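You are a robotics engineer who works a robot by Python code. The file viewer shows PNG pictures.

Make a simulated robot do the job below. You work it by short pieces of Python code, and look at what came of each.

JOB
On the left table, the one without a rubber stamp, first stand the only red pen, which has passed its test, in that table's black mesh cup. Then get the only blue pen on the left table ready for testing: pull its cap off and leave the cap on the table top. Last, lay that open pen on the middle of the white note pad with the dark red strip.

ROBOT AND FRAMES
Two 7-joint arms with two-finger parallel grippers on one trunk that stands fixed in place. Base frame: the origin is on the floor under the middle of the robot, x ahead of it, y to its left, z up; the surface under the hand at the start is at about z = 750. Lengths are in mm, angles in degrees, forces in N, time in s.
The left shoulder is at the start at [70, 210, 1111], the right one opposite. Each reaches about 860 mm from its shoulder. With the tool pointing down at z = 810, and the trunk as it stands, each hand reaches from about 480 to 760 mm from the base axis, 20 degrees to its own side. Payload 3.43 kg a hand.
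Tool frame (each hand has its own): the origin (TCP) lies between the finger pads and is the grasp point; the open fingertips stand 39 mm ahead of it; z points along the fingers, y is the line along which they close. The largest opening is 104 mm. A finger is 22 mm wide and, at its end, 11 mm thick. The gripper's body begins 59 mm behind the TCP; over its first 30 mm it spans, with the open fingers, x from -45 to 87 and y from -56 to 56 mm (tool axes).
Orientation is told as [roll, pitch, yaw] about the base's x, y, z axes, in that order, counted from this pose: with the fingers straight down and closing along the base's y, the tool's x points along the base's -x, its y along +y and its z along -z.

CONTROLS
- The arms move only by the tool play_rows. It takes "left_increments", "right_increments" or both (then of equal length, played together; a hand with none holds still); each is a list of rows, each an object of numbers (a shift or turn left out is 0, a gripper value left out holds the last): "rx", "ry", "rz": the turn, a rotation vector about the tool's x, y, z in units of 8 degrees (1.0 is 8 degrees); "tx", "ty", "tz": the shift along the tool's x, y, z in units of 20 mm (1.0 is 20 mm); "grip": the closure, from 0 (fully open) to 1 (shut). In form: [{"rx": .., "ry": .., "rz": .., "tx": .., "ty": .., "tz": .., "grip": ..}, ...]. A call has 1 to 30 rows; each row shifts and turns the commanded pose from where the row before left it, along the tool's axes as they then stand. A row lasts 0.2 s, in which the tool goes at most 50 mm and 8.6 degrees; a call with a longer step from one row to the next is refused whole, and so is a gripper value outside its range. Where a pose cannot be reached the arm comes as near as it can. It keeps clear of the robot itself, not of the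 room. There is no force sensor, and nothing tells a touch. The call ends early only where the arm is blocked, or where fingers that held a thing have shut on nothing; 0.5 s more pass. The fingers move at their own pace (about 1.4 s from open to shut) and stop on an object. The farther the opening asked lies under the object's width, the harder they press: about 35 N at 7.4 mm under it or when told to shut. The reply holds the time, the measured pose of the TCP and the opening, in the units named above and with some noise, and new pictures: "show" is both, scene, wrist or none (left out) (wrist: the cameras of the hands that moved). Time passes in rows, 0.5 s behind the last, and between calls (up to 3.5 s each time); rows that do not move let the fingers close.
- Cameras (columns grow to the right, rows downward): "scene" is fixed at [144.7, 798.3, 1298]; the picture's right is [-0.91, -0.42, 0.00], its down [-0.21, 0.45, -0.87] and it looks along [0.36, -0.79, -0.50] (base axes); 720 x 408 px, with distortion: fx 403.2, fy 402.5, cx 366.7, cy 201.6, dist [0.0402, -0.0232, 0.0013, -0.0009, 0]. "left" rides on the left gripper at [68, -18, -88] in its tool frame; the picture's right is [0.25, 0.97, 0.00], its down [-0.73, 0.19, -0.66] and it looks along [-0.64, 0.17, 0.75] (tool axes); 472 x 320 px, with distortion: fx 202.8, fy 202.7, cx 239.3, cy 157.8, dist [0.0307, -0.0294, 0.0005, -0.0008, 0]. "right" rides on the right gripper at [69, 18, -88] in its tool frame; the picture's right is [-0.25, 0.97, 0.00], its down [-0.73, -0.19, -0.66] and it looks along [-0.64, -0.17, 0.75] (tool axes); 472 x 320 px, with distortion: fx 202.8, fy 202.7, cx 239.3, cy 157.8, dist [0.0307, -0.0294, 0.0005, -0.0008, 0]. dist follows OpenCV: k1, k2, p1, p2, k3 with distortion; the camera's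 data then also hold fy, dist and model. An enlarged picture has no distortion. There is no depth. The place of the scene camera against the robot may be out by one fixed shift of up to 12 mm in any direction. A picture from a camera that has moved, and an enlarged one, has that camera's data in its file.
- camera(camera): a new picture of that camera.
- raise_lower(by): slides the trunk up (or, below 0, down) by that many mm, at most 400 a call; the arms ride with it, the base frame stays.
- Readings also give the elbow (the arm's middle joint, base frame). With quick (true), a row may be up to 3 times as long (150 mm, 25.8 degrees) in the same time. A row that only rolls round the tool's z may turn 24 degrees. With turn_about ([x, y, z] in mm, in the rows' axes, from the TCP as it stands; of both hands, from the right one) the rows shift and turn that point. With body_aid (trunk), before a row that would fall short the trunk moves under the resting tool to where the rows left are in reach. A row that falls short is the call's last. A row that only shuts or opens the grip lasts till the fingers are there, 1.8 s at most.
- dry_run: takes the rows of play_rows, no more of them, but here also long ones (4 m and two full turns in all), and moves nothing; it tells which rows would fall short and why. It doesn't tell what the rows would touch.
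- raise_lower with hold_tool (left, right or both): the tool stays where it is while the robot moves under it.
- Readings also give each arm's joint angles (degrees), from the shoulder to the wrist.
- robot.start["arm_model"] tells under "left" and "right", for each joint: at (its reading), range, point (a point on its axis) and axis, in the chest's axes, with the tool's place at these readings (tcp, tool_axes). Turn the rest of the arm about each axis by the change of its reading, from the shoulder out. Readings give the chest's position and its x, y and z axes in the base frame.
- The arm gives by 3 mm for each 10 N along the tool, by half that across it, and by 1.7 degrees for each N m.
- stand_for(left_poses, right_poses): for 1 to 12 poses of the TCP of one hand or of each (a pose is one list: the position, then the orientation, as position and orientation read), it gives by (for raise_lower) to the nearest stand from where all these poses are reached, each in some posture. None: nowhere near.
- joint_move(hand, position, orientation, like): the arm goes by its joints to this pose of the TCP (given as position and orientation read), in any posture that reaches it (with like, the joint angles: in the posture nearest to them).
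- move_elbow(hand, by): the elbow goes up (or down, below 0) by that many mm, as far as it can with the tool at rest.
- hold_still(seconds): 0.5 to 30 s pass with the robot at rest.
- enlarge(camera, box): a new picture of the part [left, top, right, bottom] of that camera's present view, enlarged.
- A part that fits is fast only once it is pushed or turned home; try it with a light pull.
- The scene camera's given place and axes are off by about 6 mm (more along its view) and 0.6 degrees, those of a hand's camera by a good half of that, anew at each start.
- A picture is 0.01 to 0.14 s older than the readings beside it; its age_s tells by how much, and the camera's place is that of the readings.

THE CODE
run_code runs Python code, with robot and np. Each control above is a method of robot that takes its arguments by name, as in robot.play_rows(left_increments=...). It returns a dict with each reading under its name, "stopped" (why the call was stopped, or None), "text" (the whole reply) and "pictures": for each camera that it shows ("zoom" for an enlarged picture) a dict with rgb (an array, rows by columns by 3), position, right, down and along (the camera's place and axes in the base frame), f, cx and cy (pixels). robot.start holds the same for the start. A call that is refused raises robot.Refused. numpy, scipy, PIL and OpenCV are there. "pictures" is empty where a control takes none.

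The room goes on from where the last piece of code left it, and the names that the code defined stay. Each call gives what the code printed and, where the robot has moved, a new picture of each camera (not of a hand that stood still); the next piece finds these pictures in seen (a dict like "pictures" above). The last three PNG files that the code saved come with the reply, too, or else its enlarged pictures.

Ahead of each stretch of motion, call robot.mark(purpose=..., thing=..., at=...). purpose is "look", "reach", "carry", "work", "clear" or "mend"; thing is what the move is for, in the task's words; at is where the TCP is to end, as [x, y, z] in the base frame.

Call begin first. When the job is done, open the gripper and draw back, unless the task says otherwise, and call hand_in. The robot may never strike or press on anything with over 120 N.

Request:
begin()

```text
The code runs in /workdir/runs/start0.
time_s: 0.0
left_position: [441.6, 70.3, 1167.5]
left_orientation: [0.0, 0.0, 0.0]
left_opening: 104.1
left_joint angles: [146.7, 11.5, -111.0, 91.4, -83.7, 54.7, 162.3]
left_elbow: [274.7, 251.8, 1403.6]
right_position: [445.1, -257.0, 1070.2]
right_orientation: [0.2, -0.1, -0.1]
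right_opening: 104.0
right_joint angles: [141.7, 39.3, -119.3, 109.9, -83.7, 37.8, 152.5]
right_elbow: [260.7, -413.6, 1332.4]
trunk travel left (down, up): [-606.0, 334.0]
chest position: [3.1, -0.7, 1109.7]
chest axes: [[1.0, -0.0002, -0.0035], [0.0002, 1.0, 0.0009], [0.0035, -0.0009, 1.0]]
at 0 s; pictures: scene, right, left
```

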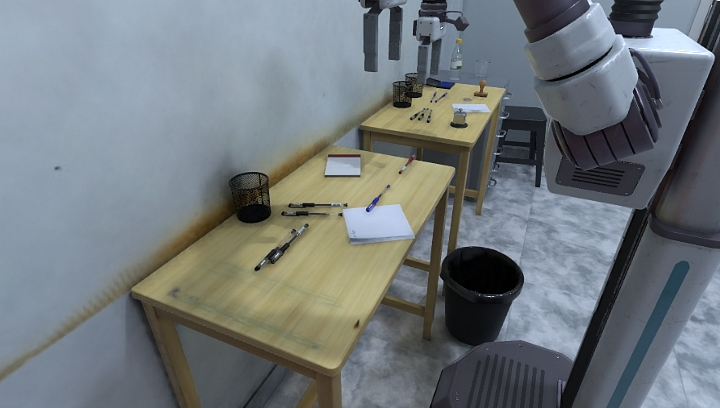

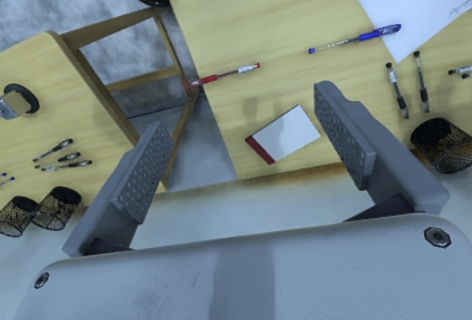

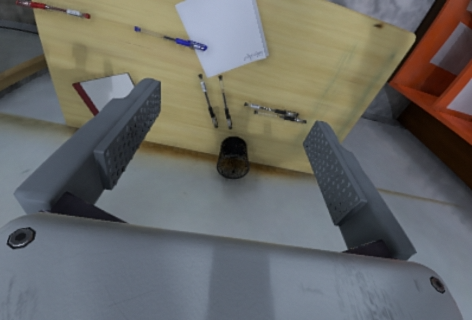

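```python
print({k:v for k,v in robot.start.items() if k not in('pictures',)})
for k,p in robot.start['pictures'].items():
    print(k,{a:b for a,b in p.items() if a!='rgb'})
from PIL import Image
Z={}
def zoom(cam,box,name):
    r=robot.enlarge(camera=cam,box=box); p=r['pictures']['zoom']; Z[name]=p
    Image.fromarray(p['rgb']).save(name+'.png'); print(name,p['rgb'].shape,{a:b for a,b in p.items() if a!='rgb'}); return p
zoom('scene',[210,130,470,290],'s1')
zoom('scene',[340,140,440,220],'s2')
zoom('scene',[350,30,530,150],'s3')
```

```text
{'stopped': None, 'text': 'time_s: 0.0\nleft_position: [441.6, 70.3, 1167.5]\nleft_orientation: [0.0, 0.0, 0.0]\nleft_opening: 104.1\nleft_joint angles: [146.7, 11.5, -111.0, 91.4, -83.7, 54.7, 162.3]\nleft_elbow: [274.7, 251.8, 1403.6]\nright_position: [445.1, -257.0, 1070.2]\nright_orientation: [0.2, -0.1, -0.1]\nright_opening: 104.0\nright_joint angles: [141.7, 39.3, -119.3, 109.9, -83.7, 37.8, 152.5]\nright_elbow: [260.7, -413.6, 1332.4]\ntrunk travel left (down, up): [-606.0, 334.0]\nchest position: [3.1, -0.7, 1109.7]\nchest axes: [[1.0, -0.0002, -0.0035], [0.0002, 1.0, 0.0009], [0.0035, -0.0009, 1.0]]', 'time_s': 0.0, 'left_position': [441.6, 70.3, 1167.5], 'left_orientation': [0.0, 0.0, 0.0], 'left_opening': 104.1, 'left_joint angles': [146.7, 11.5, -111.0, 91.4, -83.7, 54.7, 162.3], 'left_elbow': [274.7, 251.8, 1403.6], 'right_position': [445.1, -257.0, 1070.2], 'right_orientation': [0.2, -0.1, -0.1], 'right_opening': 104.0, 'right_joint angles': [141.7, 39.3, -119.3, 109.9, -83.7, 37.8, 152.5], 'right_elbow': [260.7, -413.6, 1332.4], 'trunk travel left (down, up)': [-606.0, 334.0], 'chest position': [3.1, -0.7, 1109.7], 'chest axes': [[1.0, -0.0002, -0.0035], [0.0002, 1.0, 0.0009], [0.0035, -0.0009, 1.0]], 'arm_model': {'left':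 {'at': [146.67, 11.49, -110.99, 91.43, -83.69, 54.67, 162.3], 'range': [[-66.0, 170.0], [-23.0, 147.0], [-147.0, 147.0], [2.0, 144.0], [-84.0, 84.0], [-115.0, 115.0], [-172.0, 172.0]], 'point': [[66.1, 139.9, 0.3], [66.1, 210.6, 0.3], [123.2, 231.9, 87.7], [268.5, 253.8, 290.5], [371.6, 54.0, 302.0], [430.8, 72.7, 258.5], [431.2, 72.7, 203.5]], 'axis': [[0.0, -1.0, 0.0009], [-0.8374, 0.0005, 0.5466], [-0.5356, -0.2, -0.8205], [0.7428, 0.3506, -0.5704], [-0.5455, -0.177, -0.8192], [-0.3041, 0.9526, -0.0033], [-0.0066, 0.0014, 1.0]], 'slides': [False, False, False, False, False, False, False], 'tcp': [432.1, 72.5, 59.0], 'tool_axes': [[-1.0, -0.0001, -0.0066], [-0.0001, 1.0, -0.0014], [0.0066, -0.0014, -1.0]]}, 'right': {'at': [141.71, 39.32, -119.29, 109.9, -83.71, 37.8, 152.47], 'range': [[-66.0, 170.0], [-23.0, 147.0], [-147.0, 147.0], [2.0, 144.0], [-84.0, 84.0], [-115.0, 115.0], [-172.0, 172.0]], 'point': [[66.1, -137.8, 0.6], [66.1, -208.5, 0.7], [117.0, -275.9, 65.6], [257.6, -412.9, 221.1], [394.7, -234.3, 221.3], [436.3, -255.8, 161.8], [436.7, -255.8, 106.8]], 'axis': [[0.0, -1.0, 0.0009], [0.787, -0.0006, -0.6169], [0.4772, -0.6331, 0.6094], [-0.4951, 0.3792, 0.7817], [0.6959, -0.3656, 0.6181], [0.4629, 0.8864, 0.0032], [0.0073, -0.0002, -1.0]], 'slides': [False, False, False, False, False, False, False], 'tcp': [437.8, -255.8, -37.7], 'tool_axes': [[-1.0, 0.0007, -0.0073], [0.0007, 1.0, -0.0002], [0.0073, -0.0002, -1.0]]}}}
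scene {'position': array([ 144.7,  798.3, 1298. ]), 'right': array([-0.9087, -0.4175,  0.    ]), 'down': array([-0.2082,  0.4531, -0.8668]), 'along': array([ 0.3619, -0.7876, -0.4987]), 'f': 403.2, 'cx': 366.7, 'cy': 201.6, 'fy': 402.5, 'dist': array([ 0.0402, -0.0232,  0.0013, -0.0009,  0.    ]), 'model': 'radial', 'age_s': 0.043}
right {'position': array([ 377.9, -240.2, 1156.9]), 'right': array([0.2531, 0.9675, 0.0016]), 'down': array([ 0.7299, -0.192 ,  0.656 ]), 'along': array([ 0.6349, -0.1649, -0.7547]), 'f': 202.8, 'cx': 239.3, 'cy': 157.8, 'fy': 202.7, 'dist': array([ 0.0307, -0.0294,  0.0005, -0.0008,  0.    ]), 'model': 'radial', 'age_s': 0.05}
left {'position': array([ 371.7,   52. , 1255.2]), 'right': array([-2.518e-01,  9.678e-01, -7.000e-04]), 'down': array([0.729 , 0.1902, 0.6575]), 'along': array([ 0.6364,  0.165 , -0.7534]), 'f': 202.8, 'cx': 239.3, 'cy': 157.8, 'fy': 202.7, 'dist': array([ 0.0307, -0.0294,  0.0005, -0.0008,  0.    ]), 'model': 'radial', 'age_s': 0.026}
s1 (411, 720, 3) {'position': array([ 144.7,  798.3, 1298. ]), 'right': array([-0.9087, -0.4175,  0.    ]), 'down': array([-0.2082,  0.4531, -0.8668]), 'along': array([ 0.3619, -0.7876, -0.4987]), 'f': 1037.3, 'cx': 427.5, 'cy': 184.2, 'age_s': 0.043}
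s2 (411, 720, 3) {'position': array([ 144.7,  798.3, 1298. ]), 'right': array([-0.9087, -0.4175,  0.    ]), 'down': array([-0.2082,  0.4531, -0.8668]), 'along': array([ 0.3619, -0.7876, -0.4987]), 'f': 2071.6, 'cx': 240.4, 'cy': 316.7, 'age_s': 0.043}
s3 (411, 720, 3) {'position': array([ 144.7,  798.3, 1298. ]), 'right': array([-0.9087, -0.4175,  0.    ]), 'down': array([-0.2082,  0.4531, -0.8668]), 'along': array([ 0.3619, -0.7876, -0.4987]), 'f': 1388.0, 'cx': 108.9, 'cy': 588.7, 'age_s': 0.043}
at 0 s; pictures: s1.png, s2.png, s3.png
```

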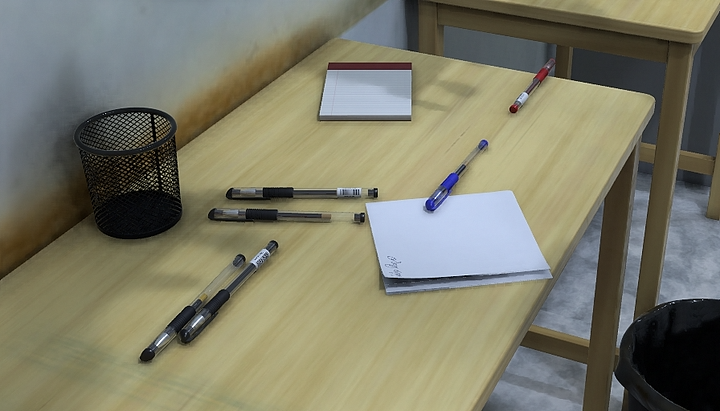

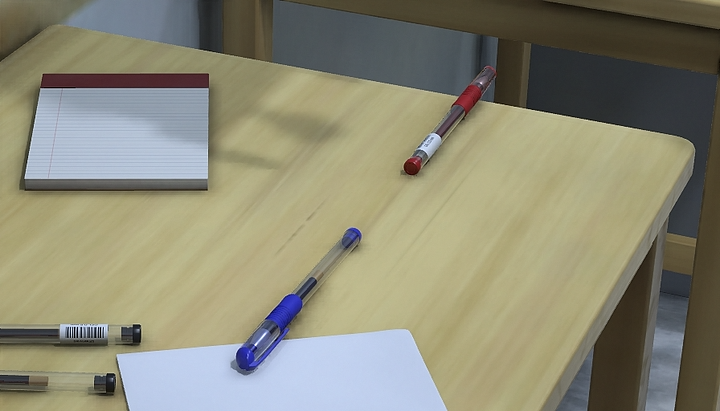

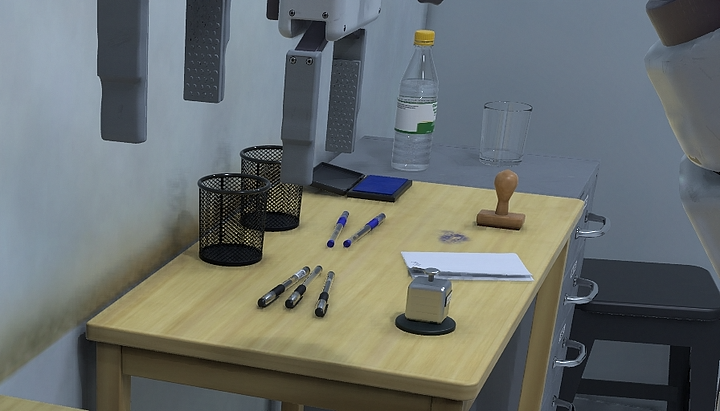

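```python
zoom('right',[170,40,290,110],'r1')
zoom('right',[295,0,415,80],'r2')
zoom('right',[230,90,350,175],'r3')
```

```text
r1 (319, 472, 3) {'position': array([ 377.9, -240.2, 1156.9]), 'right': array([0.2531, 0.9675, 0.0016]), 'down': array([ 0.7299, -0.192 ,  0.656 ]), 'along': array([ 0.6349, -0.1649, -0.7547]), 'f': 800.6, 'cx': 272.1, 'cy': 484.6, 'age_s': 0.05}
r2 (319, 472, 3) {'position': array([ 377.9, -240.2, 1156.9]), 'right': array([0.2531, 0.9675, 0.0016]), 'down': array([ 0.7299, -0.192 ,  0.656 ]), 'along': array([ 0.6349, -0.1649, -0.7547]), 'f': 774.7, 'cx': -211.9, 'cy': 614.1, 'age_s': 0.05}
r3 (319, 472, 3) {'position': array([ 377.9, -240.2, 1156.9]), 'right': array([0.2531, 0.9675, 0.0016]), 'down': array([ 0.7299, -0.192 ,  0.656 ]), 'along': array([ 0.6349, -0.1649, -0.7547]), 'f': 762.3, 'cx': 46.4, 'cy': 254.2, 'age_s': 0.05}
at 0 s; pictures: r1.png, r2.png, r3.png
```

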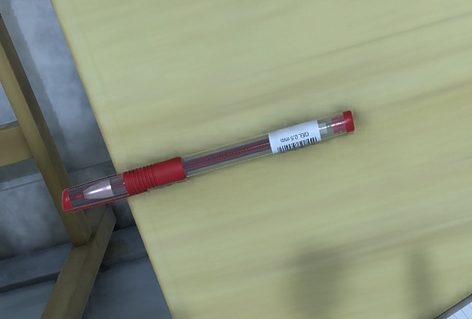

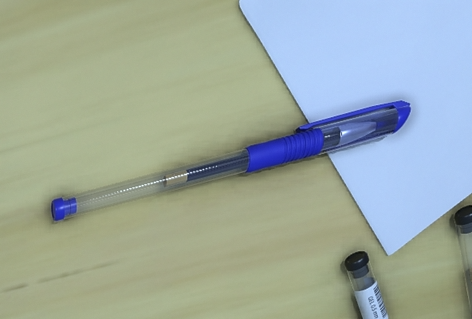

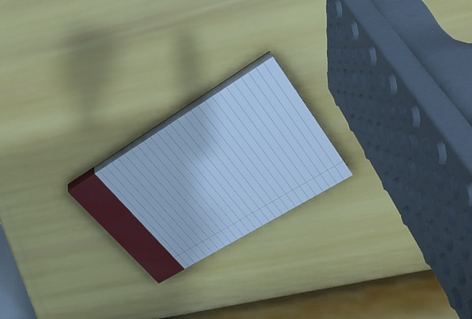

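```python
zoom('left',[0,0,120,70],'l1')
zoom('left',[115,0,235,75],'l2')
zoom('left',[180,115,290,190],'l3')
```

```text
l1 (319, 472, 3) {'position': array([ 371.7,   52. , 1255.2]), 'right': array([-2.518e-01,  9.678e-01, -7.000e-04]), 'down': array([0.729 , 0.1902, 0.6575]), 'along': array([ 0.6364,  0.165 , -0.7534]), 'f': 644.5, 'cx': 847.4, 'cy': 578.3, 'age_s': 0.026}
l2 (319, 472, 3) {'position': array([ 371.7,   52. , 1255.2]), 'right': array([-2.518e-01,  9.678e-01, -7.000e-04]), 'down': array([0.729 , 0.1902, 0.6575]), 'along': array([ 0.6364,  0.165 , -0.7534]), 'f': 799.8, 'cx': 488.2, 'cy': 632.1, 'age_s': 0.026}
l3 (319, 472, 3) {'position': array([ 371.7,   52. , 1255.2]), 'right': array([-2.518e-01,  9.678e-01, -7.000e-04]), 'down': array([0.729 , 0.1902, 0.6575]), 'along': array([ 0.6364,  0.165 , -0.7534]), 'f': 864.2, 'cx': 253.9, 'cy': 181.9, 'age_s': 0.026}
at 0 s; pictures: l1.png, l2.png, l3.png
```

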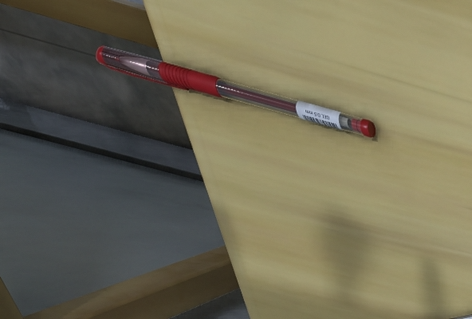

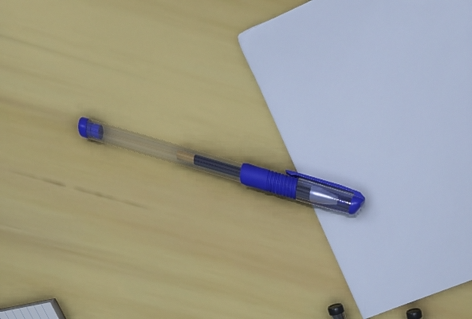

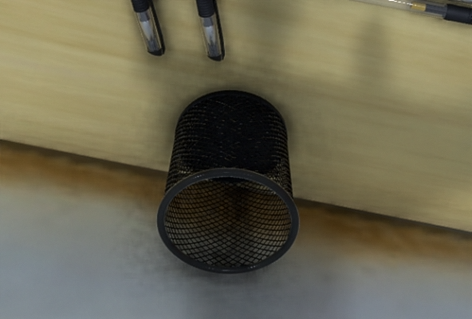

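```python
import cv2
def ray(p,u,v):
    if 'dist' in p and p.get('dist') is not None:
        K=np.array([[p['f'],0,p['cx']],[0,p.get('fy',p['f']),p['cy']],[0,0,1]])
        x,y=cv2.undistortPoints(np.array([[[u,v]]],float),K,np.array(p['dist'],float))[0,0]
    else:
        x=(u-p['cx'])/p['f']; y=(v-p['cy'])/p['f']
    d=x*np.array(p['right'])+y*np.array(p['down'])+np.array(p['along'])
    return np.array(p['position'],float),d/np.linalg.norm(d)
def onz(p,u,v,z):
    o,d=ray(p,u,v); return o+d*(z-o[2])/d[2]
def tri(*obs):
    A=np.zeros((3,3));b=np.zeros(3);R=[]
    for p,u,v in obs:
        if isinstance(p,str):p=Z[p]
        o,d=ray(p,u,v);M=np.eye(3)-np.outer(d,d);A+=M;b+=M@o;R.append((o,M))
    X=np.linalg.solve(A,b)
    return X.round(1),[round(float(np.linalg.norm(M@(X-o))),1) for o,M in R]
def proj(p,X):
    d=np.array(X,float)-p['position']; c=np.array([d@p['right'],d@p['down'],d@p['along']])
    if p.get('dist') is not None:
        K=np.array([[p['f'],0,p['cx']],[0,p.get('fy',p['f']),p['cy']],[0,0,1]])
        return cv2.projectPoints(c[None],np.zeros(3),np.zeros(3),K,np.array(p['dist'],float))[0].ravel().round(1)
    return np.array([p['cx']+p['f']*c[0]/c[2],p['cy']+p['f']*c[1]/c[2]]).round(1)
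print('red tail',tri(('s2',411,167),('r1',352,120),('l1',374,129)),tri(('r1',352,120),('l1',374,129)))
print('red cap',tri(('s2',491,69),('r1',63,201),('l1',97,55)),tri(('r1',63,201),('l1',97,55)))
print('blue tail',tri(('s2',354,233),('r2',53,210),('l2',80,126)),tri(('r2',53,210),('l2',80,126)))
print('blue cap',tri(('s2',243,360),('r2',409,112),('l2',363,203)),tri(('r2',409,112),('l2',363,203)))
print('blue grip start',tri(('s2',294,302),('r2',248,160),('l2',242,174)),tri(('r2',248,160),('l2',242,174)))
print('paper corner',tri(('s2',117,354),('r2',388,255),('l2',364,318)),tri(('r2',388,255),('l2',364,318)))
print('paper corner2',tri(('s2',408,329),('l2',238,35)))
for a,b in [((25,179),(352,174)),((208,179),(272,55)),((209,73),(69,191)),((42,73),(160,283))]:
    print('pad',tri(('s2',*a),('r3',*b)))
print('cup top',tri(('s1',125,131),('l3',228,221)))
print('cup bot',tri(('s1',138,214),('l3',231,135)))
S=robot.start['pictures']
for uv in [(131,291),(335,370),(456,167),(331,146)]: print(onz(S['scene'],*uv,750))
```

```text
red tail (array([ 501.6, -228. ,  769.3]), [7.8, 6.0, 7.6]) (array([ 504.1, -232.7,  747.5]), [1.1, 1.1])
red cap (array([ 500.9, -370.4,  777. ]), [7.4, 5.6, 6.2]) (array([ 503.6, -382.4,  754.8]), [0.6, 0.6])
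blue tail (array([ 502.1, -140.9,  767.9]), [7.4, 5.5, 6.2]) (array([ 503.2, -141.8,  751.3]), [0.7, 0.7])
blue cap (array([501. ,   8.2, 768.7]), [7.3, 5.7, 6.2]) (array([502. ,  11.7, 752.8]), [0.9, 0.9])
blue grip start (array([502.7, -57. , 768.1]), [6.3, 5.0, 5.4]) (array([503.8, -55.4, 753.9]), [0.6, 0.6])
paper corner (array([565.9,  18.1, 760.9]), [7.3, 5.6, 5.8]) (array([568.7,  21.7, 745.4]), [0.8, 0.8])
paper corner2 (array([440.9, -55.6, 772.8]), [3.1, 3.1])
pad (array([ 698.4, -123.4,  768.7]), [7.4, 7.4])
pad (array([ 602.5, -167. ,  770.2]), [6.8, 6.8])
pad (array([ 663.1, -296.9,  773.4]), [7.7, 7.7])
pad (array([ 760.3, -254.5,  770.9]), [8.7, 8.7])
cup top (array([753.7, 133.9, 856.3]), [6.6, 6.6])
cup bot (array([753.7, 134. , 766.5]), [6.6, 6.6])
[813.68430614 441.69006284 750.        ]
[365.748516   436.28970885 750.        ]
[ 375.65495419 -388.61589808  750.        ]
[ 825.67142052 -377.44130395  750.        ]
at 0 s; pictures: none, as the robot has not moved
```

```python
zoom('scene',[340,0,480,90],'s4')
zoom('scene',[210,160,300,230],'s5')
zoom('right',[60,60,460,280],'r4')
```

```text
s4 (411, 720, 3) {'position': array([ 144.7,  798.3, 1298. ]), 'right': array([-0.9087, -0.4175,  0.    ]), 'down': array([-0.2082,  0.4531, -0.8668]), 'along': array([ 0.3619, -0.7876, -0.4987]), 'f': 1858.7, 'cx': 161.3, 'cy': 924.8, 'age_s': 0.043}
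s5 (411, 720, 3) {'position': array([ 144.7,  798.3, 1298. ]), 'right': array([-0.9087, -0.4175,  0.    ]), 'down': array([-0.2082,  0.4531, -0.8668]), 'along': array([ 0.3619, -0.7876, -0.4987]), 'f': 2369.2, 'cx': 1013.0, 'cy': 244.4, 'age_s': 0.043}
r4 (319, 472, 3) {'position': array([ 377.9, -240.2, 1156.9]), 'right': array([0.2531, 0.9675, 0.0016]), 'down': array([ 0.7299, -0.192 ,  0.656 ]), 'along': array([ 0.6349, -0.1649, -0.7547]), 'f': 235.1, 'cx': 207.8, 'cy': 144.4, 'age_s': 0.05}
at 0 s; pictures: s4.png, s5.png, r4.png
```

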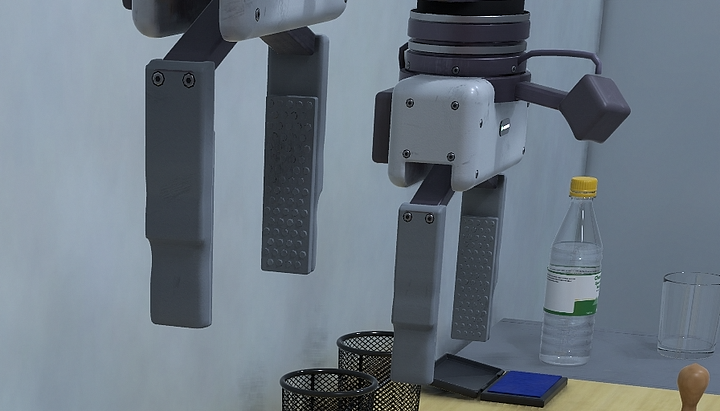

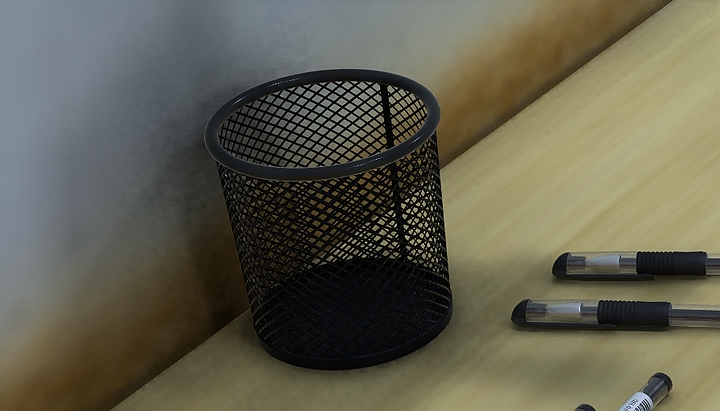

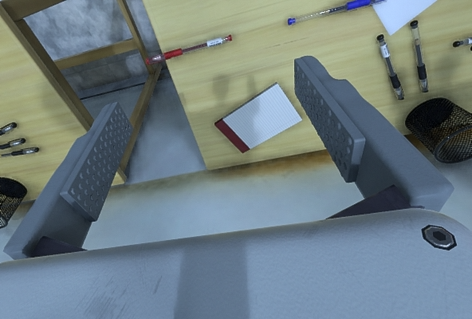

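```python
from scipy.spatial.transform import Rotation as Rot, Slerp
from scipy.optimize import least_squares
R0=np.diag([-1.,1,-1])
def RM(o): return Rot.from_euler('xyz',o,degrees=True).as_matrix()@R0
def ORI(R): return Rot.from_matrix(R@R0.T).as_euler('xyz',degrees=True).round(1)
st=robot.start
def tp(r,h,v): return np.array(r[h+'_position'])+RM(r[h+'_orientation'])@np.array(v,float)
for h in('left','right'):
    for v in([11,-52,39],[-11,-52,39],[11,63,39],[-11,63,39]):
        print(h,v,proj(Z['s4'],tp(st,h,v)))
    for v in([11,-52,39],[-11,-52,39],[11,52,39],[-11,52,39]):
        print('  own',v,proj(S[h],tp(st,h,v)))
def adj(p,x):
    q=dict(p);R=Rot.from_rotvec(np.radians(x[3:6])).as_matrix()
    q['position']=p['position']+x[:3]
    for k in('right','down','along'):q[k]=R@p[k]
    return q
OBS={'rt':[('s2',411,167),('r1',352,120),('l1',374,129)],'rc':[('s2',491,69),('r1',63,201),('l1',97,55)],
'bt':[('s2',354,233),('r2',53,210),('l2',80,126)],'bc':[('s2',243,360),('r2',409,112),('l2',363,203)],'bg':[('s2',294,302),('r2',248,160),('l2',242,174)],
'pc':[('s2',117,354),('r2',388,255),('l2',364,318)],'pc2':[('s2',408,329),('l2',238,35)],
'p1':[('s2',25,179),('r3',352,174)],'p2':[('s2',208,179),('r3',272,55),('l2',53,301)],'p3':[('s2',209,73),('r3',69,191)],'p4':[('s2',42,73),('r3',160,283)],
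'ct':[('s5',322,124),('l3',228,220)],'cb':[('s5',353,313),('l3',231,135)]}
known=[(('s4',308,274),tp(st,'left',[11,-52,39])),(('s4',262,270),tp(st,'left',[-11,-52,39])),(('s4',484,341),tp(st,'right',[11,-52,39])),(('s4',451,338),tp(st,'right',[-11,-52,39]))]
def pr(p,X):
    d=X-p['position'];return np.array([d@p['right'],d@p['down']])/(d@p['along'])
names=list(OBS)
def res(x):
    C={'s':x[:6],'r':x[6:12],'l':x[12:18]};out=[]
    for i,n in enumerate(names):
        for k,u,v in OBS[n]:
            p=adj(Z[k],C[k[0]]);out+=list((pr(p,x[18+3*i:21+3*i])-np.array([u-p['cx'],v-p['cy']])/p['f'])/0.002)
    for (k,u,v),X in known:
        p=adj(Z[k],C[k[0]]);out+=list((pr(p,X)-np.array([u-p['cx'],v-p['cy']])/p['f'])/0.002)
    out+=list(x[:3]/8)+list(x[3:6]/.5)+list(x[6:9]/2)+list(x[9:12]/.3)+list(x[12:15]/2)+list(x[15:18]/.3)
    return np.array(out)
x0=np.r_[np.zeros(18),np.concatenate([tri(*OBS[n])[0] for n in names])]
sol=least_squares(res,x0);X=sol.x;print(sol.cost);print(X[:18].reshape(3,6).round(2))
P={n:X[18+3*i:21+3*i] for i,n in enumerate(names)}
for n in P:print(n,P[n].round(1))
SC=X[:6].copy()
```

```text
left [11, -52, 39] [313.9 308.5]
left [-11, -52, 39] [266.5 304.1]
left [11, 63, 39] [207.9 366.2]
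left [-11, 63, 39] [155.7 360.5]
  own [11, -52, 39] [163.4  82.9]
  own [-11, -52, 39] [163.  113.5]
  own [11, 52, 39] [314.3 119.8]
  own [-11, 52, 39] [300.5 143.8]
right [11, -52, 39] [495.  371.4]
right [-11, -52, 39] [459.4 367.6]
right [11, 63, 39] [436.8 416.4]
right [-11, 63, 39] [398.5 412. ]
  own [11, -52, 39] [164.1 117.1]
  own [-11, -52, 39] [178.2 141.8]
  own [11, 52, 39] [318.2  79.4]
  own [-11, 52, 39] [318.3 111. ]
3.61832842616302
[[ 0.38  6.15 -5.76  0.42  0.29 -0.37]
 [-0.52  0.31  0.31  0.06  0.05  0.04]
 [ 0.11 -0.61 -0.03 -0.06 -0.06 -0.03]]
rt [ 502.9 -231.9  751.7]
rc [ 502.6 -380.8  758. ]
bt [ 502.3 -141.6  754.1]
bc [501.   10.7 756.2]
bg [502.9 -55.6 756.3]
pc [567.   20.6 749. ]
pc2 [441.8 -62.9 749.5]
p1 [ 698.5 -120.7  755.7]
p2 [ 602.8 -164.6  754.6]
p3 [ 664.6 -298.7  757.1]
p4 [ 761.1 -254.5  756.7]
ct [758.6 133.3 841.7]
cb [758.8 133.4 750.2]
at 0 s; pictures: none, as the robot has not moved
```

```python
CUR={h:[np.array(st[h+'_position'],float),RM(st[h+'_orientation']),0.0] for h in('left','right')}
LAST=st
def ease(n):
    t=np.arange(1,n+1)/n; return 0.5*(t*t*(3-2*t))+0.5*t if n<4 else 0.8*(t*t*(3-2*t))+0.2*t
def bez(pts,s):
    pts=[np.array(p,float) for p in pts]
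    while len(pts)>1: pts=[(1-s)*a+s*b for a,b in zip(pts,pts[1:])]
    return pts[0]
def path(frm,p,R=None,g=None,n=None,ctrl=(),v=35,w=7.5,rs=(0,1)):
    p0,Ra,g0=frm; R=Ra if R is None else R; g=g0 if g is None else g
    rv=Rot.from_matrix(Ra.T@R).as_rotvec(); pts=[p0,*ctrl,p]
    def mk(n): return [[bez(pts,s),Ra@Rot.from_rotvec(rv*np.clip((s-rs[0])/(rs[1]-rs[0]),0,1)).as_matrix(),g0+(g-g0)*s] for s in ease(n)]
    if n: return mk(n)
    for n in range(2,90):
        W=mk(n);A=[frm]+W
        if all(np.linalg.norm(b[0]-a[0])<=v and np.degrees(Rot.from_matrix(a[1].T@b[1]).magnitude())<=w for a,b in zip(A,W)): return W
def rows(frm,W):
    out=[]
    for a,b in zip([frm]+W,W):
        t=a[1].T@(b[0]-a[0])/20; r=np.degrees(Rot.from_matrix(a[1].T@b[1]).as_rotvec())/8
        out.append(dict(tx=float(t[0]),ty=float(t[1]),tz=float(t[2]),rx=float(r[0]),ry=float(r[1]),rz=float(r[2]),grip=float(np.clip(b[2],0,1))))
    return out
def rep(r):
    print('t',r['time_s'],'stopped',r['stopped'])
    for h in('left','right'):
        print(' ',h,r[h+'_position'],r[h+'_orientation'],r[h+'_opening'],'cmd',CUR[h][0].round(1),ORI(CUR[h][1]),'J',r[h+'_joint angles'],'E',r[h+'_elbow'])
    print('  chest',r['chest position'])
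def play(show=None,**W):
    global LAST
    kw={h+'_increments':rows(CUR[h],w) for h,w in W.items()}
    if show:kw['show']=show
    r=robot.play_rows(**kw);LAST=r
    for h,w in W.items(): CUR[h]=[w[-1][0].copy(),w[-1][1].copy(),w[-1][2]]
    rep(r)
    if r['stopped']: print(r['text'])
    return r
def dry(**W):
    r=robot.dry_run(**{h+'_increments':rows(CUR[h],w) for h,w in W.items()});print(r['text']);return r
def G(mm): return 1-mm/104
def Rside(az,down):
    a,d=np.radians([az,down]);z=np.array([np.cos(a)*np.cos(d),np.sin(a)*np.cos(d),-np.sin(d)]);x=np.array([np.cos(a)*np.sin(d),np.sin(a)*np.sin(d),np.cos(d)])
    return np.c_[x,np.cross(z,x),z]
A=np.array
R90=RM([0,0,90]);Rc=Rside(35,22)
W=[[A([503,-335,880.]),R90,.6],[A([503,-335,790.]),R90,.6],[A([520,-320,900.]),R90,.6],[A([740,120,980.]),Rc,.6],[A([740,120,858.]),Rc,.6],[A([680,80,930.]),Rc,.6],[A([502,-120,870.]),R90,.6],[A([502,-120,790.]),R90,.6],[A([560,-150,860.]),R90,.6],[A([700,-250,800.]),RM([0,0,115]),.6]]
dry(right=W)
print(robot.stand_for(right_poses=[list(map(float,[*w[0],*ORI(w[1])])) for w in W],left_poses=[[560,-35,860,0,0,-90],[570,-50,790,0,0,-90]])['text'])
```

```text
right hand would fall short: row 7, 8, 9, 10 (row 7: the arm would meet the other arm; short by 177.0 mm and 86.0 degrees; another posture of the arm reaches the last pose; with body_aid the robot looks for a place from which the rows are in reach)
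by: None
at 0 s; pictures: scene
```

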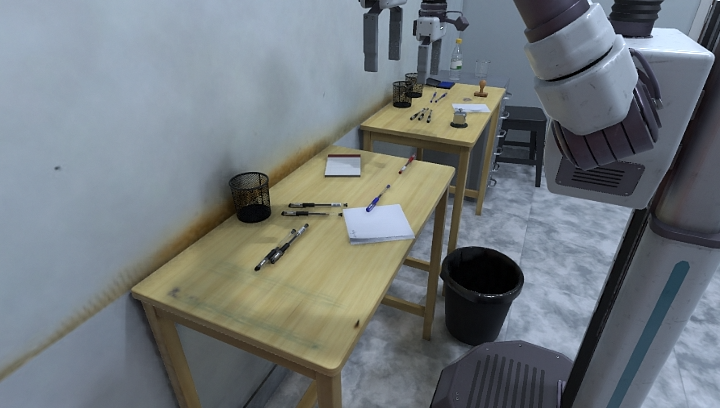

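```python
for w in W: print(w[0],ORI(w[1]),robot.stand_for(right_poses=[list(map(float,[*w[0],*ORI(w[1])]))])['text'])
for p in [[560,-35,860,0,0,-90],[570,-50,790,0,0,-90],[502,-8,860,0,0,-90],[502,-90,790,0,0,-90],[520,50,860,0,0,-90],[480,220,790,0,0,-90],[450,250,790,0,0,-90]]: print(p,robot.stand_for(left_poses=[p])['text'])
AM=st['arm_model']
def fk(h,q,chest=None):
    m=AM[h];R=np.eye(3);t=np.zeros(3);pts=[]
    for i in range(7):
        p=A(m['point'][i]);pts.append(R@p+t);a=A(m['axis'][i]);a=a/np.linalg.norm(a)
        Ri=Rot.from_rotvec(a*np.radians(q[i]-m['at'][i])).as_matrix()
        t=t+R@(p-Ri@p);R=R@Ri
    c=A(LAST['chest position'] if chest is None else chest);C=A(LAST['chest axes']).T
    return c+C@(R@A(m['tcp'])+t),C@R@A(m['tool_axes']).T,[c+C@p for p in pts]
for h in('left','right'):
    p,R,pts=fk(h,st[h+'_joint angles']);print(p.round(1),ORI(R),np.round(pts))
```

```text
[ 503. -335.  880.] [ 0.  0. 90.] by: 0.0
[ 503. -335.  790.] [ 0.  0. 90.] by: 0.0
[ 520. -320.  900.] [ 0.  0. 90.] by: 0.0
[740. 120. 980.] [  -0.   68. -145.] by: 0.0
[740. 120. 858.] [  -0.   68. -145.] by: -100.0
[680.  80. 930.] [  -0.   68. -145.] by: 0.0
[ 502. -120.  870.] [ 0.  0. 90.] by: 0.0
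[ 502. -120.  790.] [ 0.  0. 90.] by: 0.0
[ 560. -150.  860.] [ 0.  0. 90.] by: 0.0
[ 700. -250.  800.] [  0.   0. 115.] by: None
[560, -35, 860, 0, 0, -90] by: 0.0
[570, -50, 790, 0, 0, -90] by: -100.0
[502, -8, 860, 0, 0, -90] by: 0.0
[502, -90, 790, 0, 0, -90] by: -100.0
[520, 50, 860, 0, 0, -90] by: 0.0
[480, 220, 790, 0, 0, -90] by: 0.0
[450, 250, 790, 0, 0, -90] by: 0.0
[ 435.4   71.7 1167.5] [-0.1 -0.2  0. ] [[  69.  139. 1110.]
 [  69.  210. 1110.]
 [ 127.  231. 1197.]
 [ 273.  253. 1400.]
 [ 376.   53. 1411.]
 [ 435.   72. 1367.]
 [ 435.   72. 1312.]]
[ 440.7 -256.5 1070.1] [ 0.  -0.2 -0.1] [[  69. -139. 1110.]
 [  69. -209. 1110.]
 [ 120. -277. 1175.]
 [ 261. -414. 1330.]
 [ 399. -235. 1329.]
 [ 440. -257. 1270.]
 [ 440. -257. 1215.]]
at 0 s; pictures: scene
```

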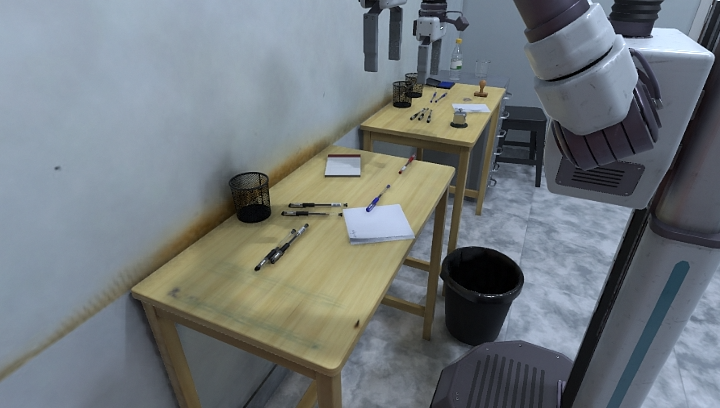

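```python
PC=(P['p1']+P['p2']+P['p3']+P['p4'])/4;print(PC)
for yaw in(80,90,100,115):
    for off in(30,48):
        o=[]
        for lean in(0,3,6,10):
            R=RM([0,0,yaw])@Rot.from_euler('x',lean,degrees=True).as_matrix()
            if R[0,2]<0:R=RM([0,0,yaw])@Rot.from_euler('x',-lean,degrees=True).as_matrix()
            p=PC+R[:,0]*off-R[:,2]*42
            o.append(robot.stand_for(right_poses=[list(map(float,[*p,*ORI(R)]))])['text'])
        print(yaw,off,p.round(),o)
def ik(h,p,R,q0,chest=None):
    lo,hi=A(AM[h]['range']).T
    def f(q):
        a,B,_=fk(h,q,chest);return np.r_[a-p,np.degrees(Rot.from_matrix(B.T@R).as_rotvec())*4,(q-q0)*0.01]
    s=least_squares(f,np.clip(q0,lo+.01,hi-.01),bounds=(lo,hi));return s.x,np.linalg.norm(s.fun[:6])
for dz in(0,-50,-100,-150):
    q=A(st['right_joint angles']);print(dz)
    for w in W:
        ch=A(st['chest position'])+[4,0,dz]
        q,e=ik('right',w[0],w[1],q,ch);print('  ',w[0],q.round(),round(e,1),fk('right',q,ch)[2][3].round())
```

```text
[ 681.75946798 -209.62633293  756.0276156 ]
80 30 [ 669. -238.  797.] ['by: -100.0', 'by: -100.0', 'by: -100.0', 'by: -100.0']
80 48 [ 666. -256.  797.] ['by: -100.0', 'by: -100.0', 'by: -100.0', 'by: -100.0']
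90 30 [ 674. -240.  797.] ['by: -100.0', 'by: -100.0', 'by: -100.0', 'by: -100.0']
90 48 [ 674. -258.  797.] ['by: -100.0', 'by: -100.0', 'by: -100.0', 'by: -100.0']
100 30 [ 680. -240.  797.] ['by: -100.0', 'by: -100.0', 'by: -100.0', 'by: -100.0']
100 48 [ 683. -258.  797.] ['by: -100.0', 'by: -100.0', 'by: -100.0', 'by: -100.0']
115 30 [ 688. -240.  797.] ['by: None', 'by: -100.0', 'by: -100.0', 'by: -100.0']
115 48 [ 695. -256.  797.] ['by: None', 'by: -100.0', 'by: -100.0', 'by: -100.0']
0
   [ 503. -335.  880.] [ 124.   42. -141.  101.  -60.   19.   53.] 0.0 [ 314. -434. 1246.]
   [ 503. -335.  790.] [ 112.   42. -142.   98.  -52.   11.   53.] 0.0 [ 339. -431. 1193.]
   [ 520. -320.  900.] [ 125.   39. -139.   98.  -61.   23.   53.] 0.0 [ 323. -416. 1257.]
   [740. 120. 980.] [ 113.   -7. -147.   72.    2.  -20.  -32.] 0.0 [ 405. -152. 1226.]
   [740. 120. 858.] [  96.   -7. -147.   63.    8.  -24.  -42.] 0.0 [ 425. -150. 1122.]
   [680.  80. 930.] [ 112.    2. -145.   91.    7.  -35.  -42.] 0.0 [ 413. -202. 1218.]
   [ 502. -120.  870.] [ 123.   12. -140.  105.  -42.   21.   88.] 0.0 [ 380. -265. 1283.]
   [ 502. -120.  790.] [ 113.   10. -143.  102.  -39.   13.   87.] 0.0 [ 407. -256. 1225.]
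   [ 560. -150.  860.] [ 119.   11. -145.   91.  -41.   28.   78.] 0.0 [ 391. -263. 1261.]
   [ 700. -250.  800.] [  91.    4. -147.   24.  -57.   50.   10.] 12.1 [ 429. -220. 1093.]
-50
   [ 503. -335.  880.] [ 130.   42. -140.  101.  -64.   25.   52.] 0.0 [ 300. -431. 1223.]
   [ 503. -335.  790.] [ 119.   42. -141.  100.  -57.   15.   53.] 0.0 [ 325. -434. 1173.]
   [ 520. -320.  900.] [ 131.   38. -139.   97.  -65.   28.   51.] 0.0 [ 310. -411. 1234.]
   [740. 120. 980.] [ 119.   -7. -147.   73.    1.  -16.  -28.] 0.0 [ 391. -151. 1210.]
   [740. 120. 858.] [ 104.   -7. -147.   68.    5.  -23.  -38.] 0.0 [ 420. -152. 1118.]
   [680.  80. 930.] [ 119.    1. -145.   93.    3.  -32.  -36.] 0.0 [ 396. -200. 1210.]
   [ 502. -120.  870.] [ 130.   12. -140.  106.  -43.   28.   88.] 0.0 [ 358. -266. 1267.]
   [ 502. -120.  790.] [ 120.   11. -142.  105.  -40.   18.   88.] 0.0 [ 390. -259. 1215.]
   [ 560. -150.  860.] [ 126.   11. -146.   92.  -42.   34.   78.] 0.0 [ 373. -261. 1245.]
   [ 700. -250.  800.] [  97.    5. -147.   26.  -62.   52.    8.] 11.7 [ 429. -222. 1078.]
-100
   [ 503. -335.  880.] [ 136.   40. -141.   99.  -68.   31.   49.] 0.0 [ 287. -422. 1200.]
   [ 503. -335.  790.] [ 126.   42. -141.  101.  -60.   21.   53.] 0.0 [ 311. -433. 1153.]
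   [ 520. -320.  900.] [ 136.   36. -140.   94.  -69.   35.   48.] 0.0 [ 297. -400. 1211.]
   [740. 120. 980.] [ 124.   -6. -145.   73.   -1.  -11.  -26.] 0.0 [ 378. -154. 1187.]
   [740. 120. 858.] [ 111.   -7. -147.   72.    3.  -21.  -33.] 0.0 [ 411. -152. 1109.]
   [680.  80. 930.] [ 126.    1. -145.   94.    1.  -27.  -31.] 0.0 [ 376. -199. 1198.]
   [ 502. -120.  870.] [ 136.   13. -139.  105.  -44.   35.   87.] 0.0 [ 334. -267. 1245.]
   [ 502. -120.  790.] [ 126.   12. -141.  106.  -41.   24.   88.] 0.0 [ 370. -263. 1199.]
   [ 560. -150.  860.] [ 131.   11. -146.   91.  -43.   40.   77.] 0.0 [ 354. -258. 1224.]
   [ 700. -250.  800.] [ 102.    5. -147.   28.  -66.   53.    5.] 14.3 [ 426. -223. 1061.]
-150
   [ 503. -335.  880.] [ 142.   37. -143.   95.  -71.   38.   46.] 0.0 [ 274. -406. 1179.]
   [ 503. -335.  790.] [ 133.   40. -143.  101.  -63.   27.   52.] 0.0 [ 296. -426. 1134.]
   [ 520. -320.  900.] [ 142.   32. -143.   90.  -71.   42.   45.] 0.0 [ 284. -381. 1190.]
   [740. 120. 980.] [ 128.   -6. -144.   71.   -3.   -5.  -25.] 0.0 [ 364. -156. 1159.]
   [740. 120. 858.] [ 117.   -7. -147.   73.    1.  -18.  -30.] 0.0 [ 398. -151. 1096.]
   [680.  80. 930.] [ 132.    1. -145.   94.   -1.  -22.  -27.] 0.0 [ 354. -197. 1179.]
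   [ 502. -120.  870.] [ 141.   12. -138.  102.  -47.   42.   84.] 0.0 [ 312. -266. 1218.]
   [ 502. -120.  790.] [ 132.   13. -139.  105.  -44.   30.   87.] 0.0 [ 349. -268. 1178.]
   [ 560. -150.  860.] [ 136.   10. -146.   89.  -45.   46.   74.] 0.0 [ 335. -253. 1198.]
   [ 700. -250.  800.] [ 108.    5. -147.   30.  -70.   55.    3.] 19.6 [ 419. -225. 1043.]
at 0 s; pictures: scene
```

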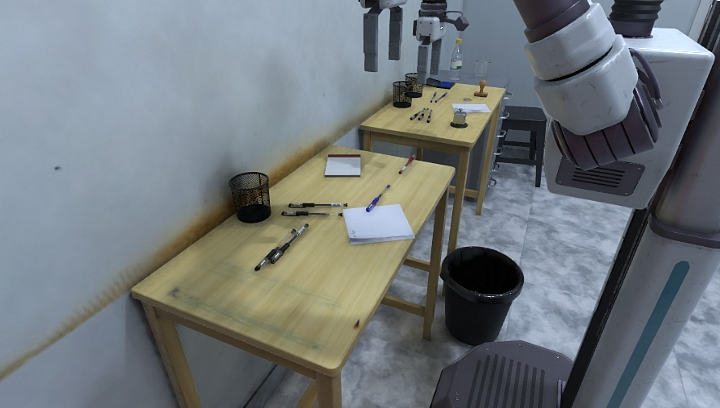

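```python
RL=RM([0,0,-90])
def Rlean(yaw,lean): return RM([0,0,yaw])@Rot.from_euler('x',lean,degrees=True).as_matrix()
print(Rlean(100,5)[:,2])
for yaw,lean in[(90,0),(100,0),(105,0),(105,3),(115,3),(115,5)]:
    Rp=Rlean(yaw,lean);pp=PC+Rp[:,0]*45-Rp[:,2]*42
    Wr=W[:8]+[[A([510,-110,850.]),R90,.6]]*3+[[pp+[-20,0,50],Rp,.6],[pp,Rp,.6]]
    L0=[A([500,270,1050.]),RL,.6]
    Wl=[L0]*8+[[A([510,10,900.]),RL,.6],[A([510,0,850.]),RL,.6],[A([510,45,850.]),RL,.6],[A([530,-60,830.]),RL,.6],[A([530,-70,790.]),RL,.6]]
    print(yaw,lean);dry(right=Wr,left=Wl)
```

```text
[ 0.08583165  0.01513444 -0.9961947 ]
90 0
every row is in reach
100 0
right hand would fall short: row 13 (row 13: joint 3 at its end (1 is at the shoulder); short by 28.0 mm and 0.0 degrees; another posture of the arm reaches the last pose; with body_aid the robot looks for a place from which the rows are in reach)
105 0
right hand would fall short: row 13 (row 13: joint 3 at its end (1 is at the shoulder); short by 36.0 mm and 0.0 degrees; another posture of the arm reaches the last pose; with body_aid the robot looks for a place from which the rows are in reach)
105 3
every row is in reach
115 3
right hand would fall short: row 13 (row 13: joint 3 at its end (1 is at the shoulder); short by 10.0 mm and 0.0 degrees; another posture of the arm reaches the last pose; with body_aid the robot looks for a place from which the rows are in reach)
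115 5
every row is in reach
at 0 s; pictures: scene
```

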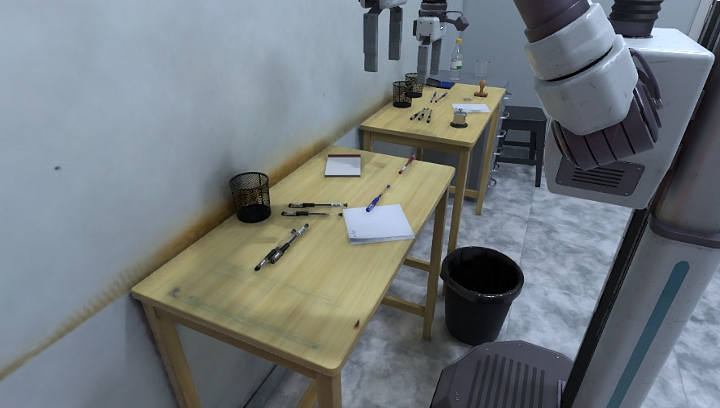

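```python
robot.mark(purpose='reach',thing='red pen',at=[503,-335,790])
Wr=path(CUR['right'],A([503,-335,860.]),R90,G(30),n=17,ctrl=[[500,-330,1000]])
Wl=path(CUR['left'],A([480,240,1060.]),RL,G(36),n=17)
dry(right=Wr,left=Wl)
r=play(right=Wr,left=Wl)
```

```text
every row is in reach
t 4.7 stopped None
  left [479.5, 241.7, 1058.9] [-0.1, 0.1, -89.9] 36.6 cmd [ 480.  240. 1060.] [  0.   0. -90.] J [145.0, 30.7, -133.9, 104.5, -69.0, 41.0, 63.2] E [267.9, 371.8, 1358.8]
  right [502.2, -335.7, 862.5] [0.1, 0.3, 89.8] 29.4 cmd [ 503. -335.  860.] [ 0.  0. 90.] J [116.1, 46.3, -128.9, 100.1, -68.2, 13.8, 50.6] E [313.1, -453.0, 1210.1]
  chest [3.5, -0.2, 1109.5]
at 5 s; pictures: scene, right, left
```

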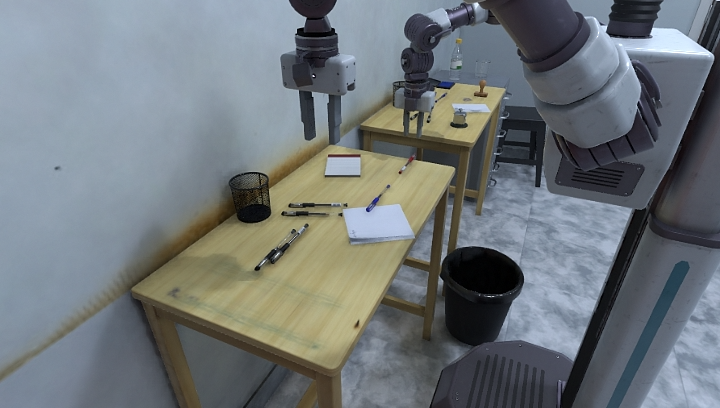

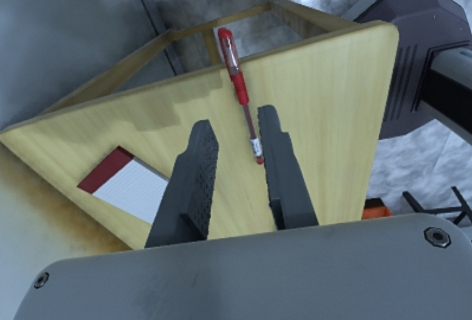

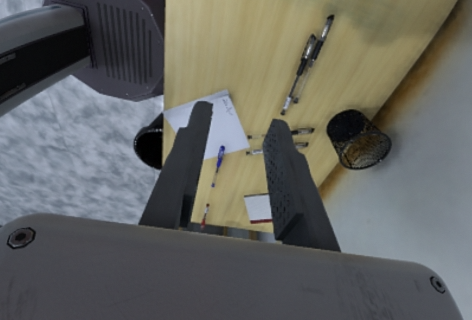

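```python
R1=r;SEEN1=dict(seen)
zoom('right',[160,20,320,175],'r5')
zoom('scene',[370,105,470,180],'s6')
zoom('scene',[270,80,370,150],'s7')
```

```text
r5 (319, 472, 3) {'position': array([ 484. , -403.4,  948.6]), 'right': array([-0.9669,  0.2553, -0.0015]), 'down': array([0.1928, 0.734 , 0.6513]), 'along': array([ 0.1674,  0.6294, -0.7589]), 'f': 419.5, 'cx': 234.3, 'cy': 283.3, 'age_s': 0.025}
s6 (411, 720, 3) {'position': array([ 144.7,  798.3, 1298. ]), 'right': array([-0.9087, -0.4175,  0.    ]), 'down': array([-0.2082,  0.4531, -0.8668]), 'along': array([ 0.3619, -0.7876, -0.4987]), 'f': 2211.7, 'cx': 68.1, 'cy': 530.1, 'age_s': 0.052}
s7 (411, 720, 3) {'position': array([ 144.7,  798.3, 1298. ]), 'right': array([-0.9087, -0.4175,  0.    ]), 'down': array([-0.2082,  0.4531, -0.8668]), 'along': array([ 0.3619, -0.7876, -0.4987]), 'f': 2372.0, 'cx': 633.8, 'cy': 714.8, 'age_s': 0.052}
at 5 s; pictures: r5.png, s6.png, s7.png
```

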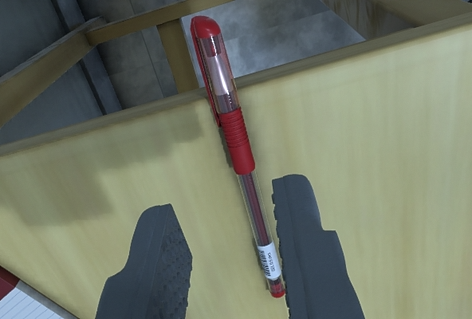

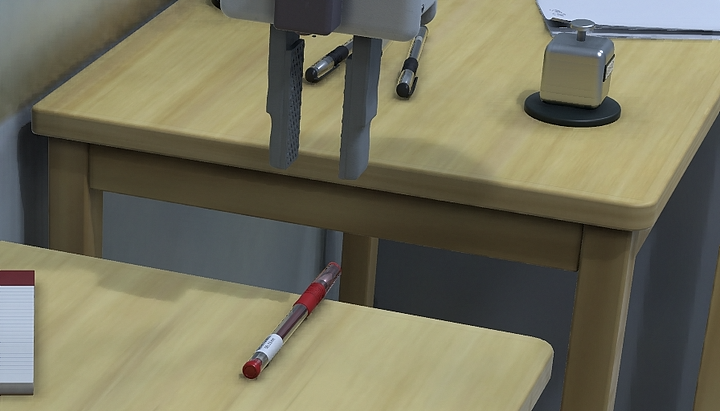

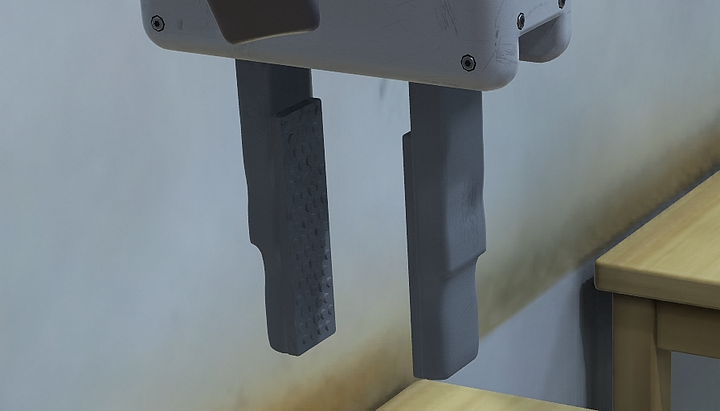

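```python
zoom('left',[305,100,415,180],'l4')
zoom('left',[170,135,290,230],'l5')
zoom('right',[60,135,180,225],'r6')
```

```text
l4 (319, 472, 3) {'position': array([ 460.4,  310.3, 1147.8]), 'right': array([9.669e-01, 2.551e-01, 2.000e-04]), 'down': array([ 0.1926, -0.7303,  0.6554]), 'along': array([ 0.1674, -0.6337, -0.7553]), 'f': 810.6, 'cx': -245.0, 'cy': 230.4, 'age_s': 0.035}
l5 (319, 472, 3) {'position': array([ 460.4,  310.3, 1147.8]), 'right': array([9.669e-01, 2.551e-01, 2.000e-04]), 'down': array([ 0.1926, -0.7303,  0.6554]), 'along': array([ 0.1674, -0.6337, -0.7553]), 'f': 682.7, 'cx': 266.8, 'cy': 76.8, 'age_s': 0.035}
r6 (319, 472, 3) {'position': array([ 484. , -403.4,  948.6]), 'right': array([-0.9669,  0.2553, -0.0015]), 'down': array([0.1928, 0.734 , 0.6513]), 'along': array([ 0.1674,  0.6294, -0.7589]), 'f': 722.2, 'cx': 657.9, 'cy': 80.7, 'age_s': 0.025}
at 5 s; pictures: l4.png, l5.png, r6.png
```

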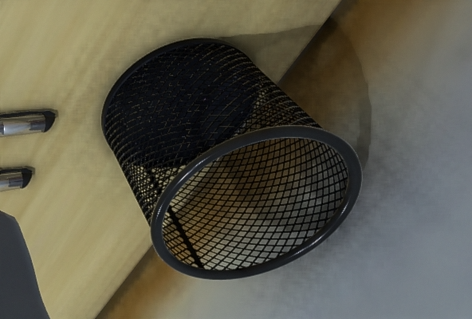

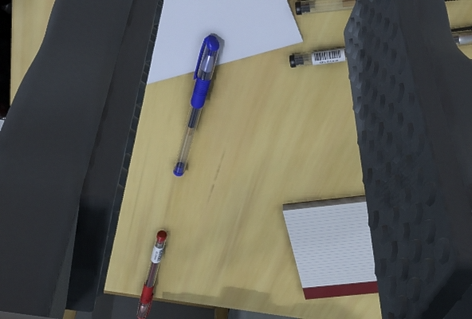

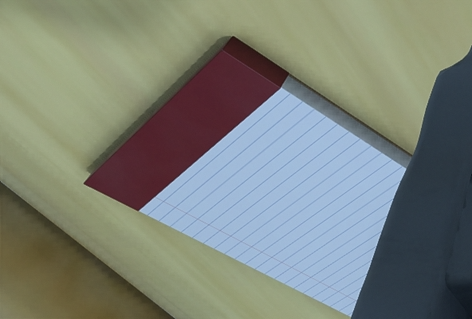

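```python
def adj(p,x):
    q=dict(p);B=np.c_[p['right'],p['down'],p['along']]
    q['position']=p['position']+B@x[:3];B=B@Rot.from_rotvec(np.radians(x[3:6])).as_matrix()
    q['right'],q['down'],q['along']=B.T
    return q
OBS['rt']+=[('r5',278,293),('l5',162,235)]
OBS['rc']+=[('r5',202,18)]
OBS['rg1']=[('r5',245,168),('r1',184,168),('l1',217,86),('s2',461,108)]
OBS['rg0']=[('r5',230,113),('r1',124,183),('l1',160,72)]
OBS['bt']+=[('l5',178,173)];OBS['bc']+=[('l5',214,38)];OBS['bg']+=[('l5',197,104)]
OBS['pc']+=[('l5',302,41)]
OBS['p2']+=[('l5',283,210)];OBS['p3']+=[('l5',305,299),('r6',222,49)];OBS['p4']+=[('r6',84,183)]
OBS['p3b']=[('r6',233,36),('r3',68,185)]
OBS['ct']+=[('l4',256,202)]
def pxs(cam,u,v):
    p=S[cam];K=np.array([[p['f'],0,p['cx']],[0,p['fy'],p['cy']],[0,0,1]]);return cv2.undistortPoints(np.array([[[u,v]]],float),K,p['dist'],P=K)[0,0]
known=[(('s4',308,274),st,'left',[11,-52,39],None),(('s4',262,270),st,'left',[-11,-52,39],None),(('s4',484,341),st,'right',[11,-52,39],None),(('s4',451,338),st,'right',[-11,-52,39],None),
(('r4',295,58),st,'right',[11,52,39],None),(('r4',295,92),st,'right',[-11,52,39],None),(('r4',117,101),st,'right',[11,-52,39],None),(('r4',133,127),st,'right',[-11,-52,39],None),
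(('s7',299,356),R1,'left',[11,18.3,39],0),(('s7',335,333),R1,'left',[-11,18.3,39],0),(('s7',415,377),R1,'left',[11,-18.3,39],0),
(('r5',171,204),R1,'right',[11,-14.8,39],1),(('r5',272,180),R1,'right',[11,14.8,39],1),(('r5',191,254),R1,'right',[-11,-14.8,39],1),
(('s6',287,169),R1,'right',[-11,-14.8,39],1),(('s6',339,178),R1,'right',[-11,14.8,39],1)]
NE=6
def BA(verbose=True):
    global P,CAM,EXT
    names=list(OBS);o=18+NE
    def res(x):
        C={'s':x[:6],'r':x[6:12],'l':x[12:18]};out=[];Q={k:adj(Z[k],C[k[0]]) for k in Z}
        for i,n in enumerate(names):
            for k,u,v in OBS[n]:
                p=Q[k];out+=list((pr(p,x[o+3*i:o+3+3*i])-np.array([u-p['cx'],v-p['cy']])/p['f'])/(0.0015 if k[0]=='s' else 0.003))
        for (k,u,v),r,h,vv,e in known:
            p=Q[k];X=tp(r,h,A(vv,float)+[0,0,0 if e is None else x[18+e]]);out+=list((pr(p,X)-np.array([u-p['cx'],v-p['cy']])/p['f'])/(0.0015 if k[0]=='s' else 0.005))
        out+=list(x[:3]/8)+list(x[3:6]/.5)+list(x[6:9]/2)+list(x[9:12]/.3)+list(x[12:15]/2)+list(x[15:18]/.3)+list(x[18:o]/30)
        return np.array(out)
    x0=np.r_[np.zeros(o),np.concatenate([tri(*OBS[n])[0] for n in names])]
    sol=least_squares(res,x0,loss='soft_l1');X=sol.x;print(sol.cost,len(sol.fun)-len(X));print(X[:18].reshape(3,6).round(2),'ext',X[18:o].round(1))
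    P={n:X[o+3*i:o+3+3*i] for i,n in enumerate(names)};CAM={'s':X[:6],'r':X[6:12],'l':X[12:18]};EXT=X[18:o]
    sd=np.sqrt(np.diag(np.linalg.inv(sol.jac.T@sol.jac)))
    print('sd ext',sd[18:o].round(1))
    for i,n in enumerate(names):print(n,P[n].round(1),sd[o+3*i:o+3+3*i].round(1))
BA()
def C(k): return adj(Z[k],CAM[k[0]])
```

```text
16.89889475068245 92
[[-1.1   5.32  0.95 -0.62  0.39 -0.21]
 [ 2.19 -0.73 -0.31  0.29 -0.02 -0.17]
 [-0.8  -0.03  1.68  0.3  -0.01 -0.06]] ext [-12.7 -11.7   0.    0.   -0.   -0. ]
sd ext [ 1.6  1.2 30.  30.  30.  30. ]
rt [ 500.1 -230.2  754.7] [0.6 0.9 1.3]
rc [ 501.4 -380.7  756.8] [0.5 0.5 1.8]
bt [ 500.  -140.8  755.1] [0.8 1.  1.7]
bc [498.6  10.7 757. ] [0.8 1.  1.6]
bg [500.3 -55.3 756.8] [0.8 1.  1.7]
pc [563.6  20.2 750. ] [1.  1.  1.6]
pc2 [439.6 -62.6 751. ] [1.1 1.7 2.7]
p1 [ 695.2 -119.7  755.7] [1.8 1.5 2.2]
p2 [ 599.6 -163.5  756.1] [1.1 1.2 1.9]
p3 [ 661.4 -297.   757.7] [1.1 0.9 1.6]
p4 [ 757.4 -252.2  757.1] [1.7 1.2 1.8]
ct [755.8 133.8 840.5] [2.3 1.6 2.6]
cb [755.1 132.9 749.5] [2.4 1.8 3. ]
rg1 [ 500.  -316.2  757.2] [0.6 0.7 1.5]
rg0 [ 499.8 -344.5  761. ] [0.6 0.6 1.7]
p3b [ 660.8 -297.1  750.6] [2.3 1.3 2.9]
at 5 s; pictures: none, as the robot has not moved
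```

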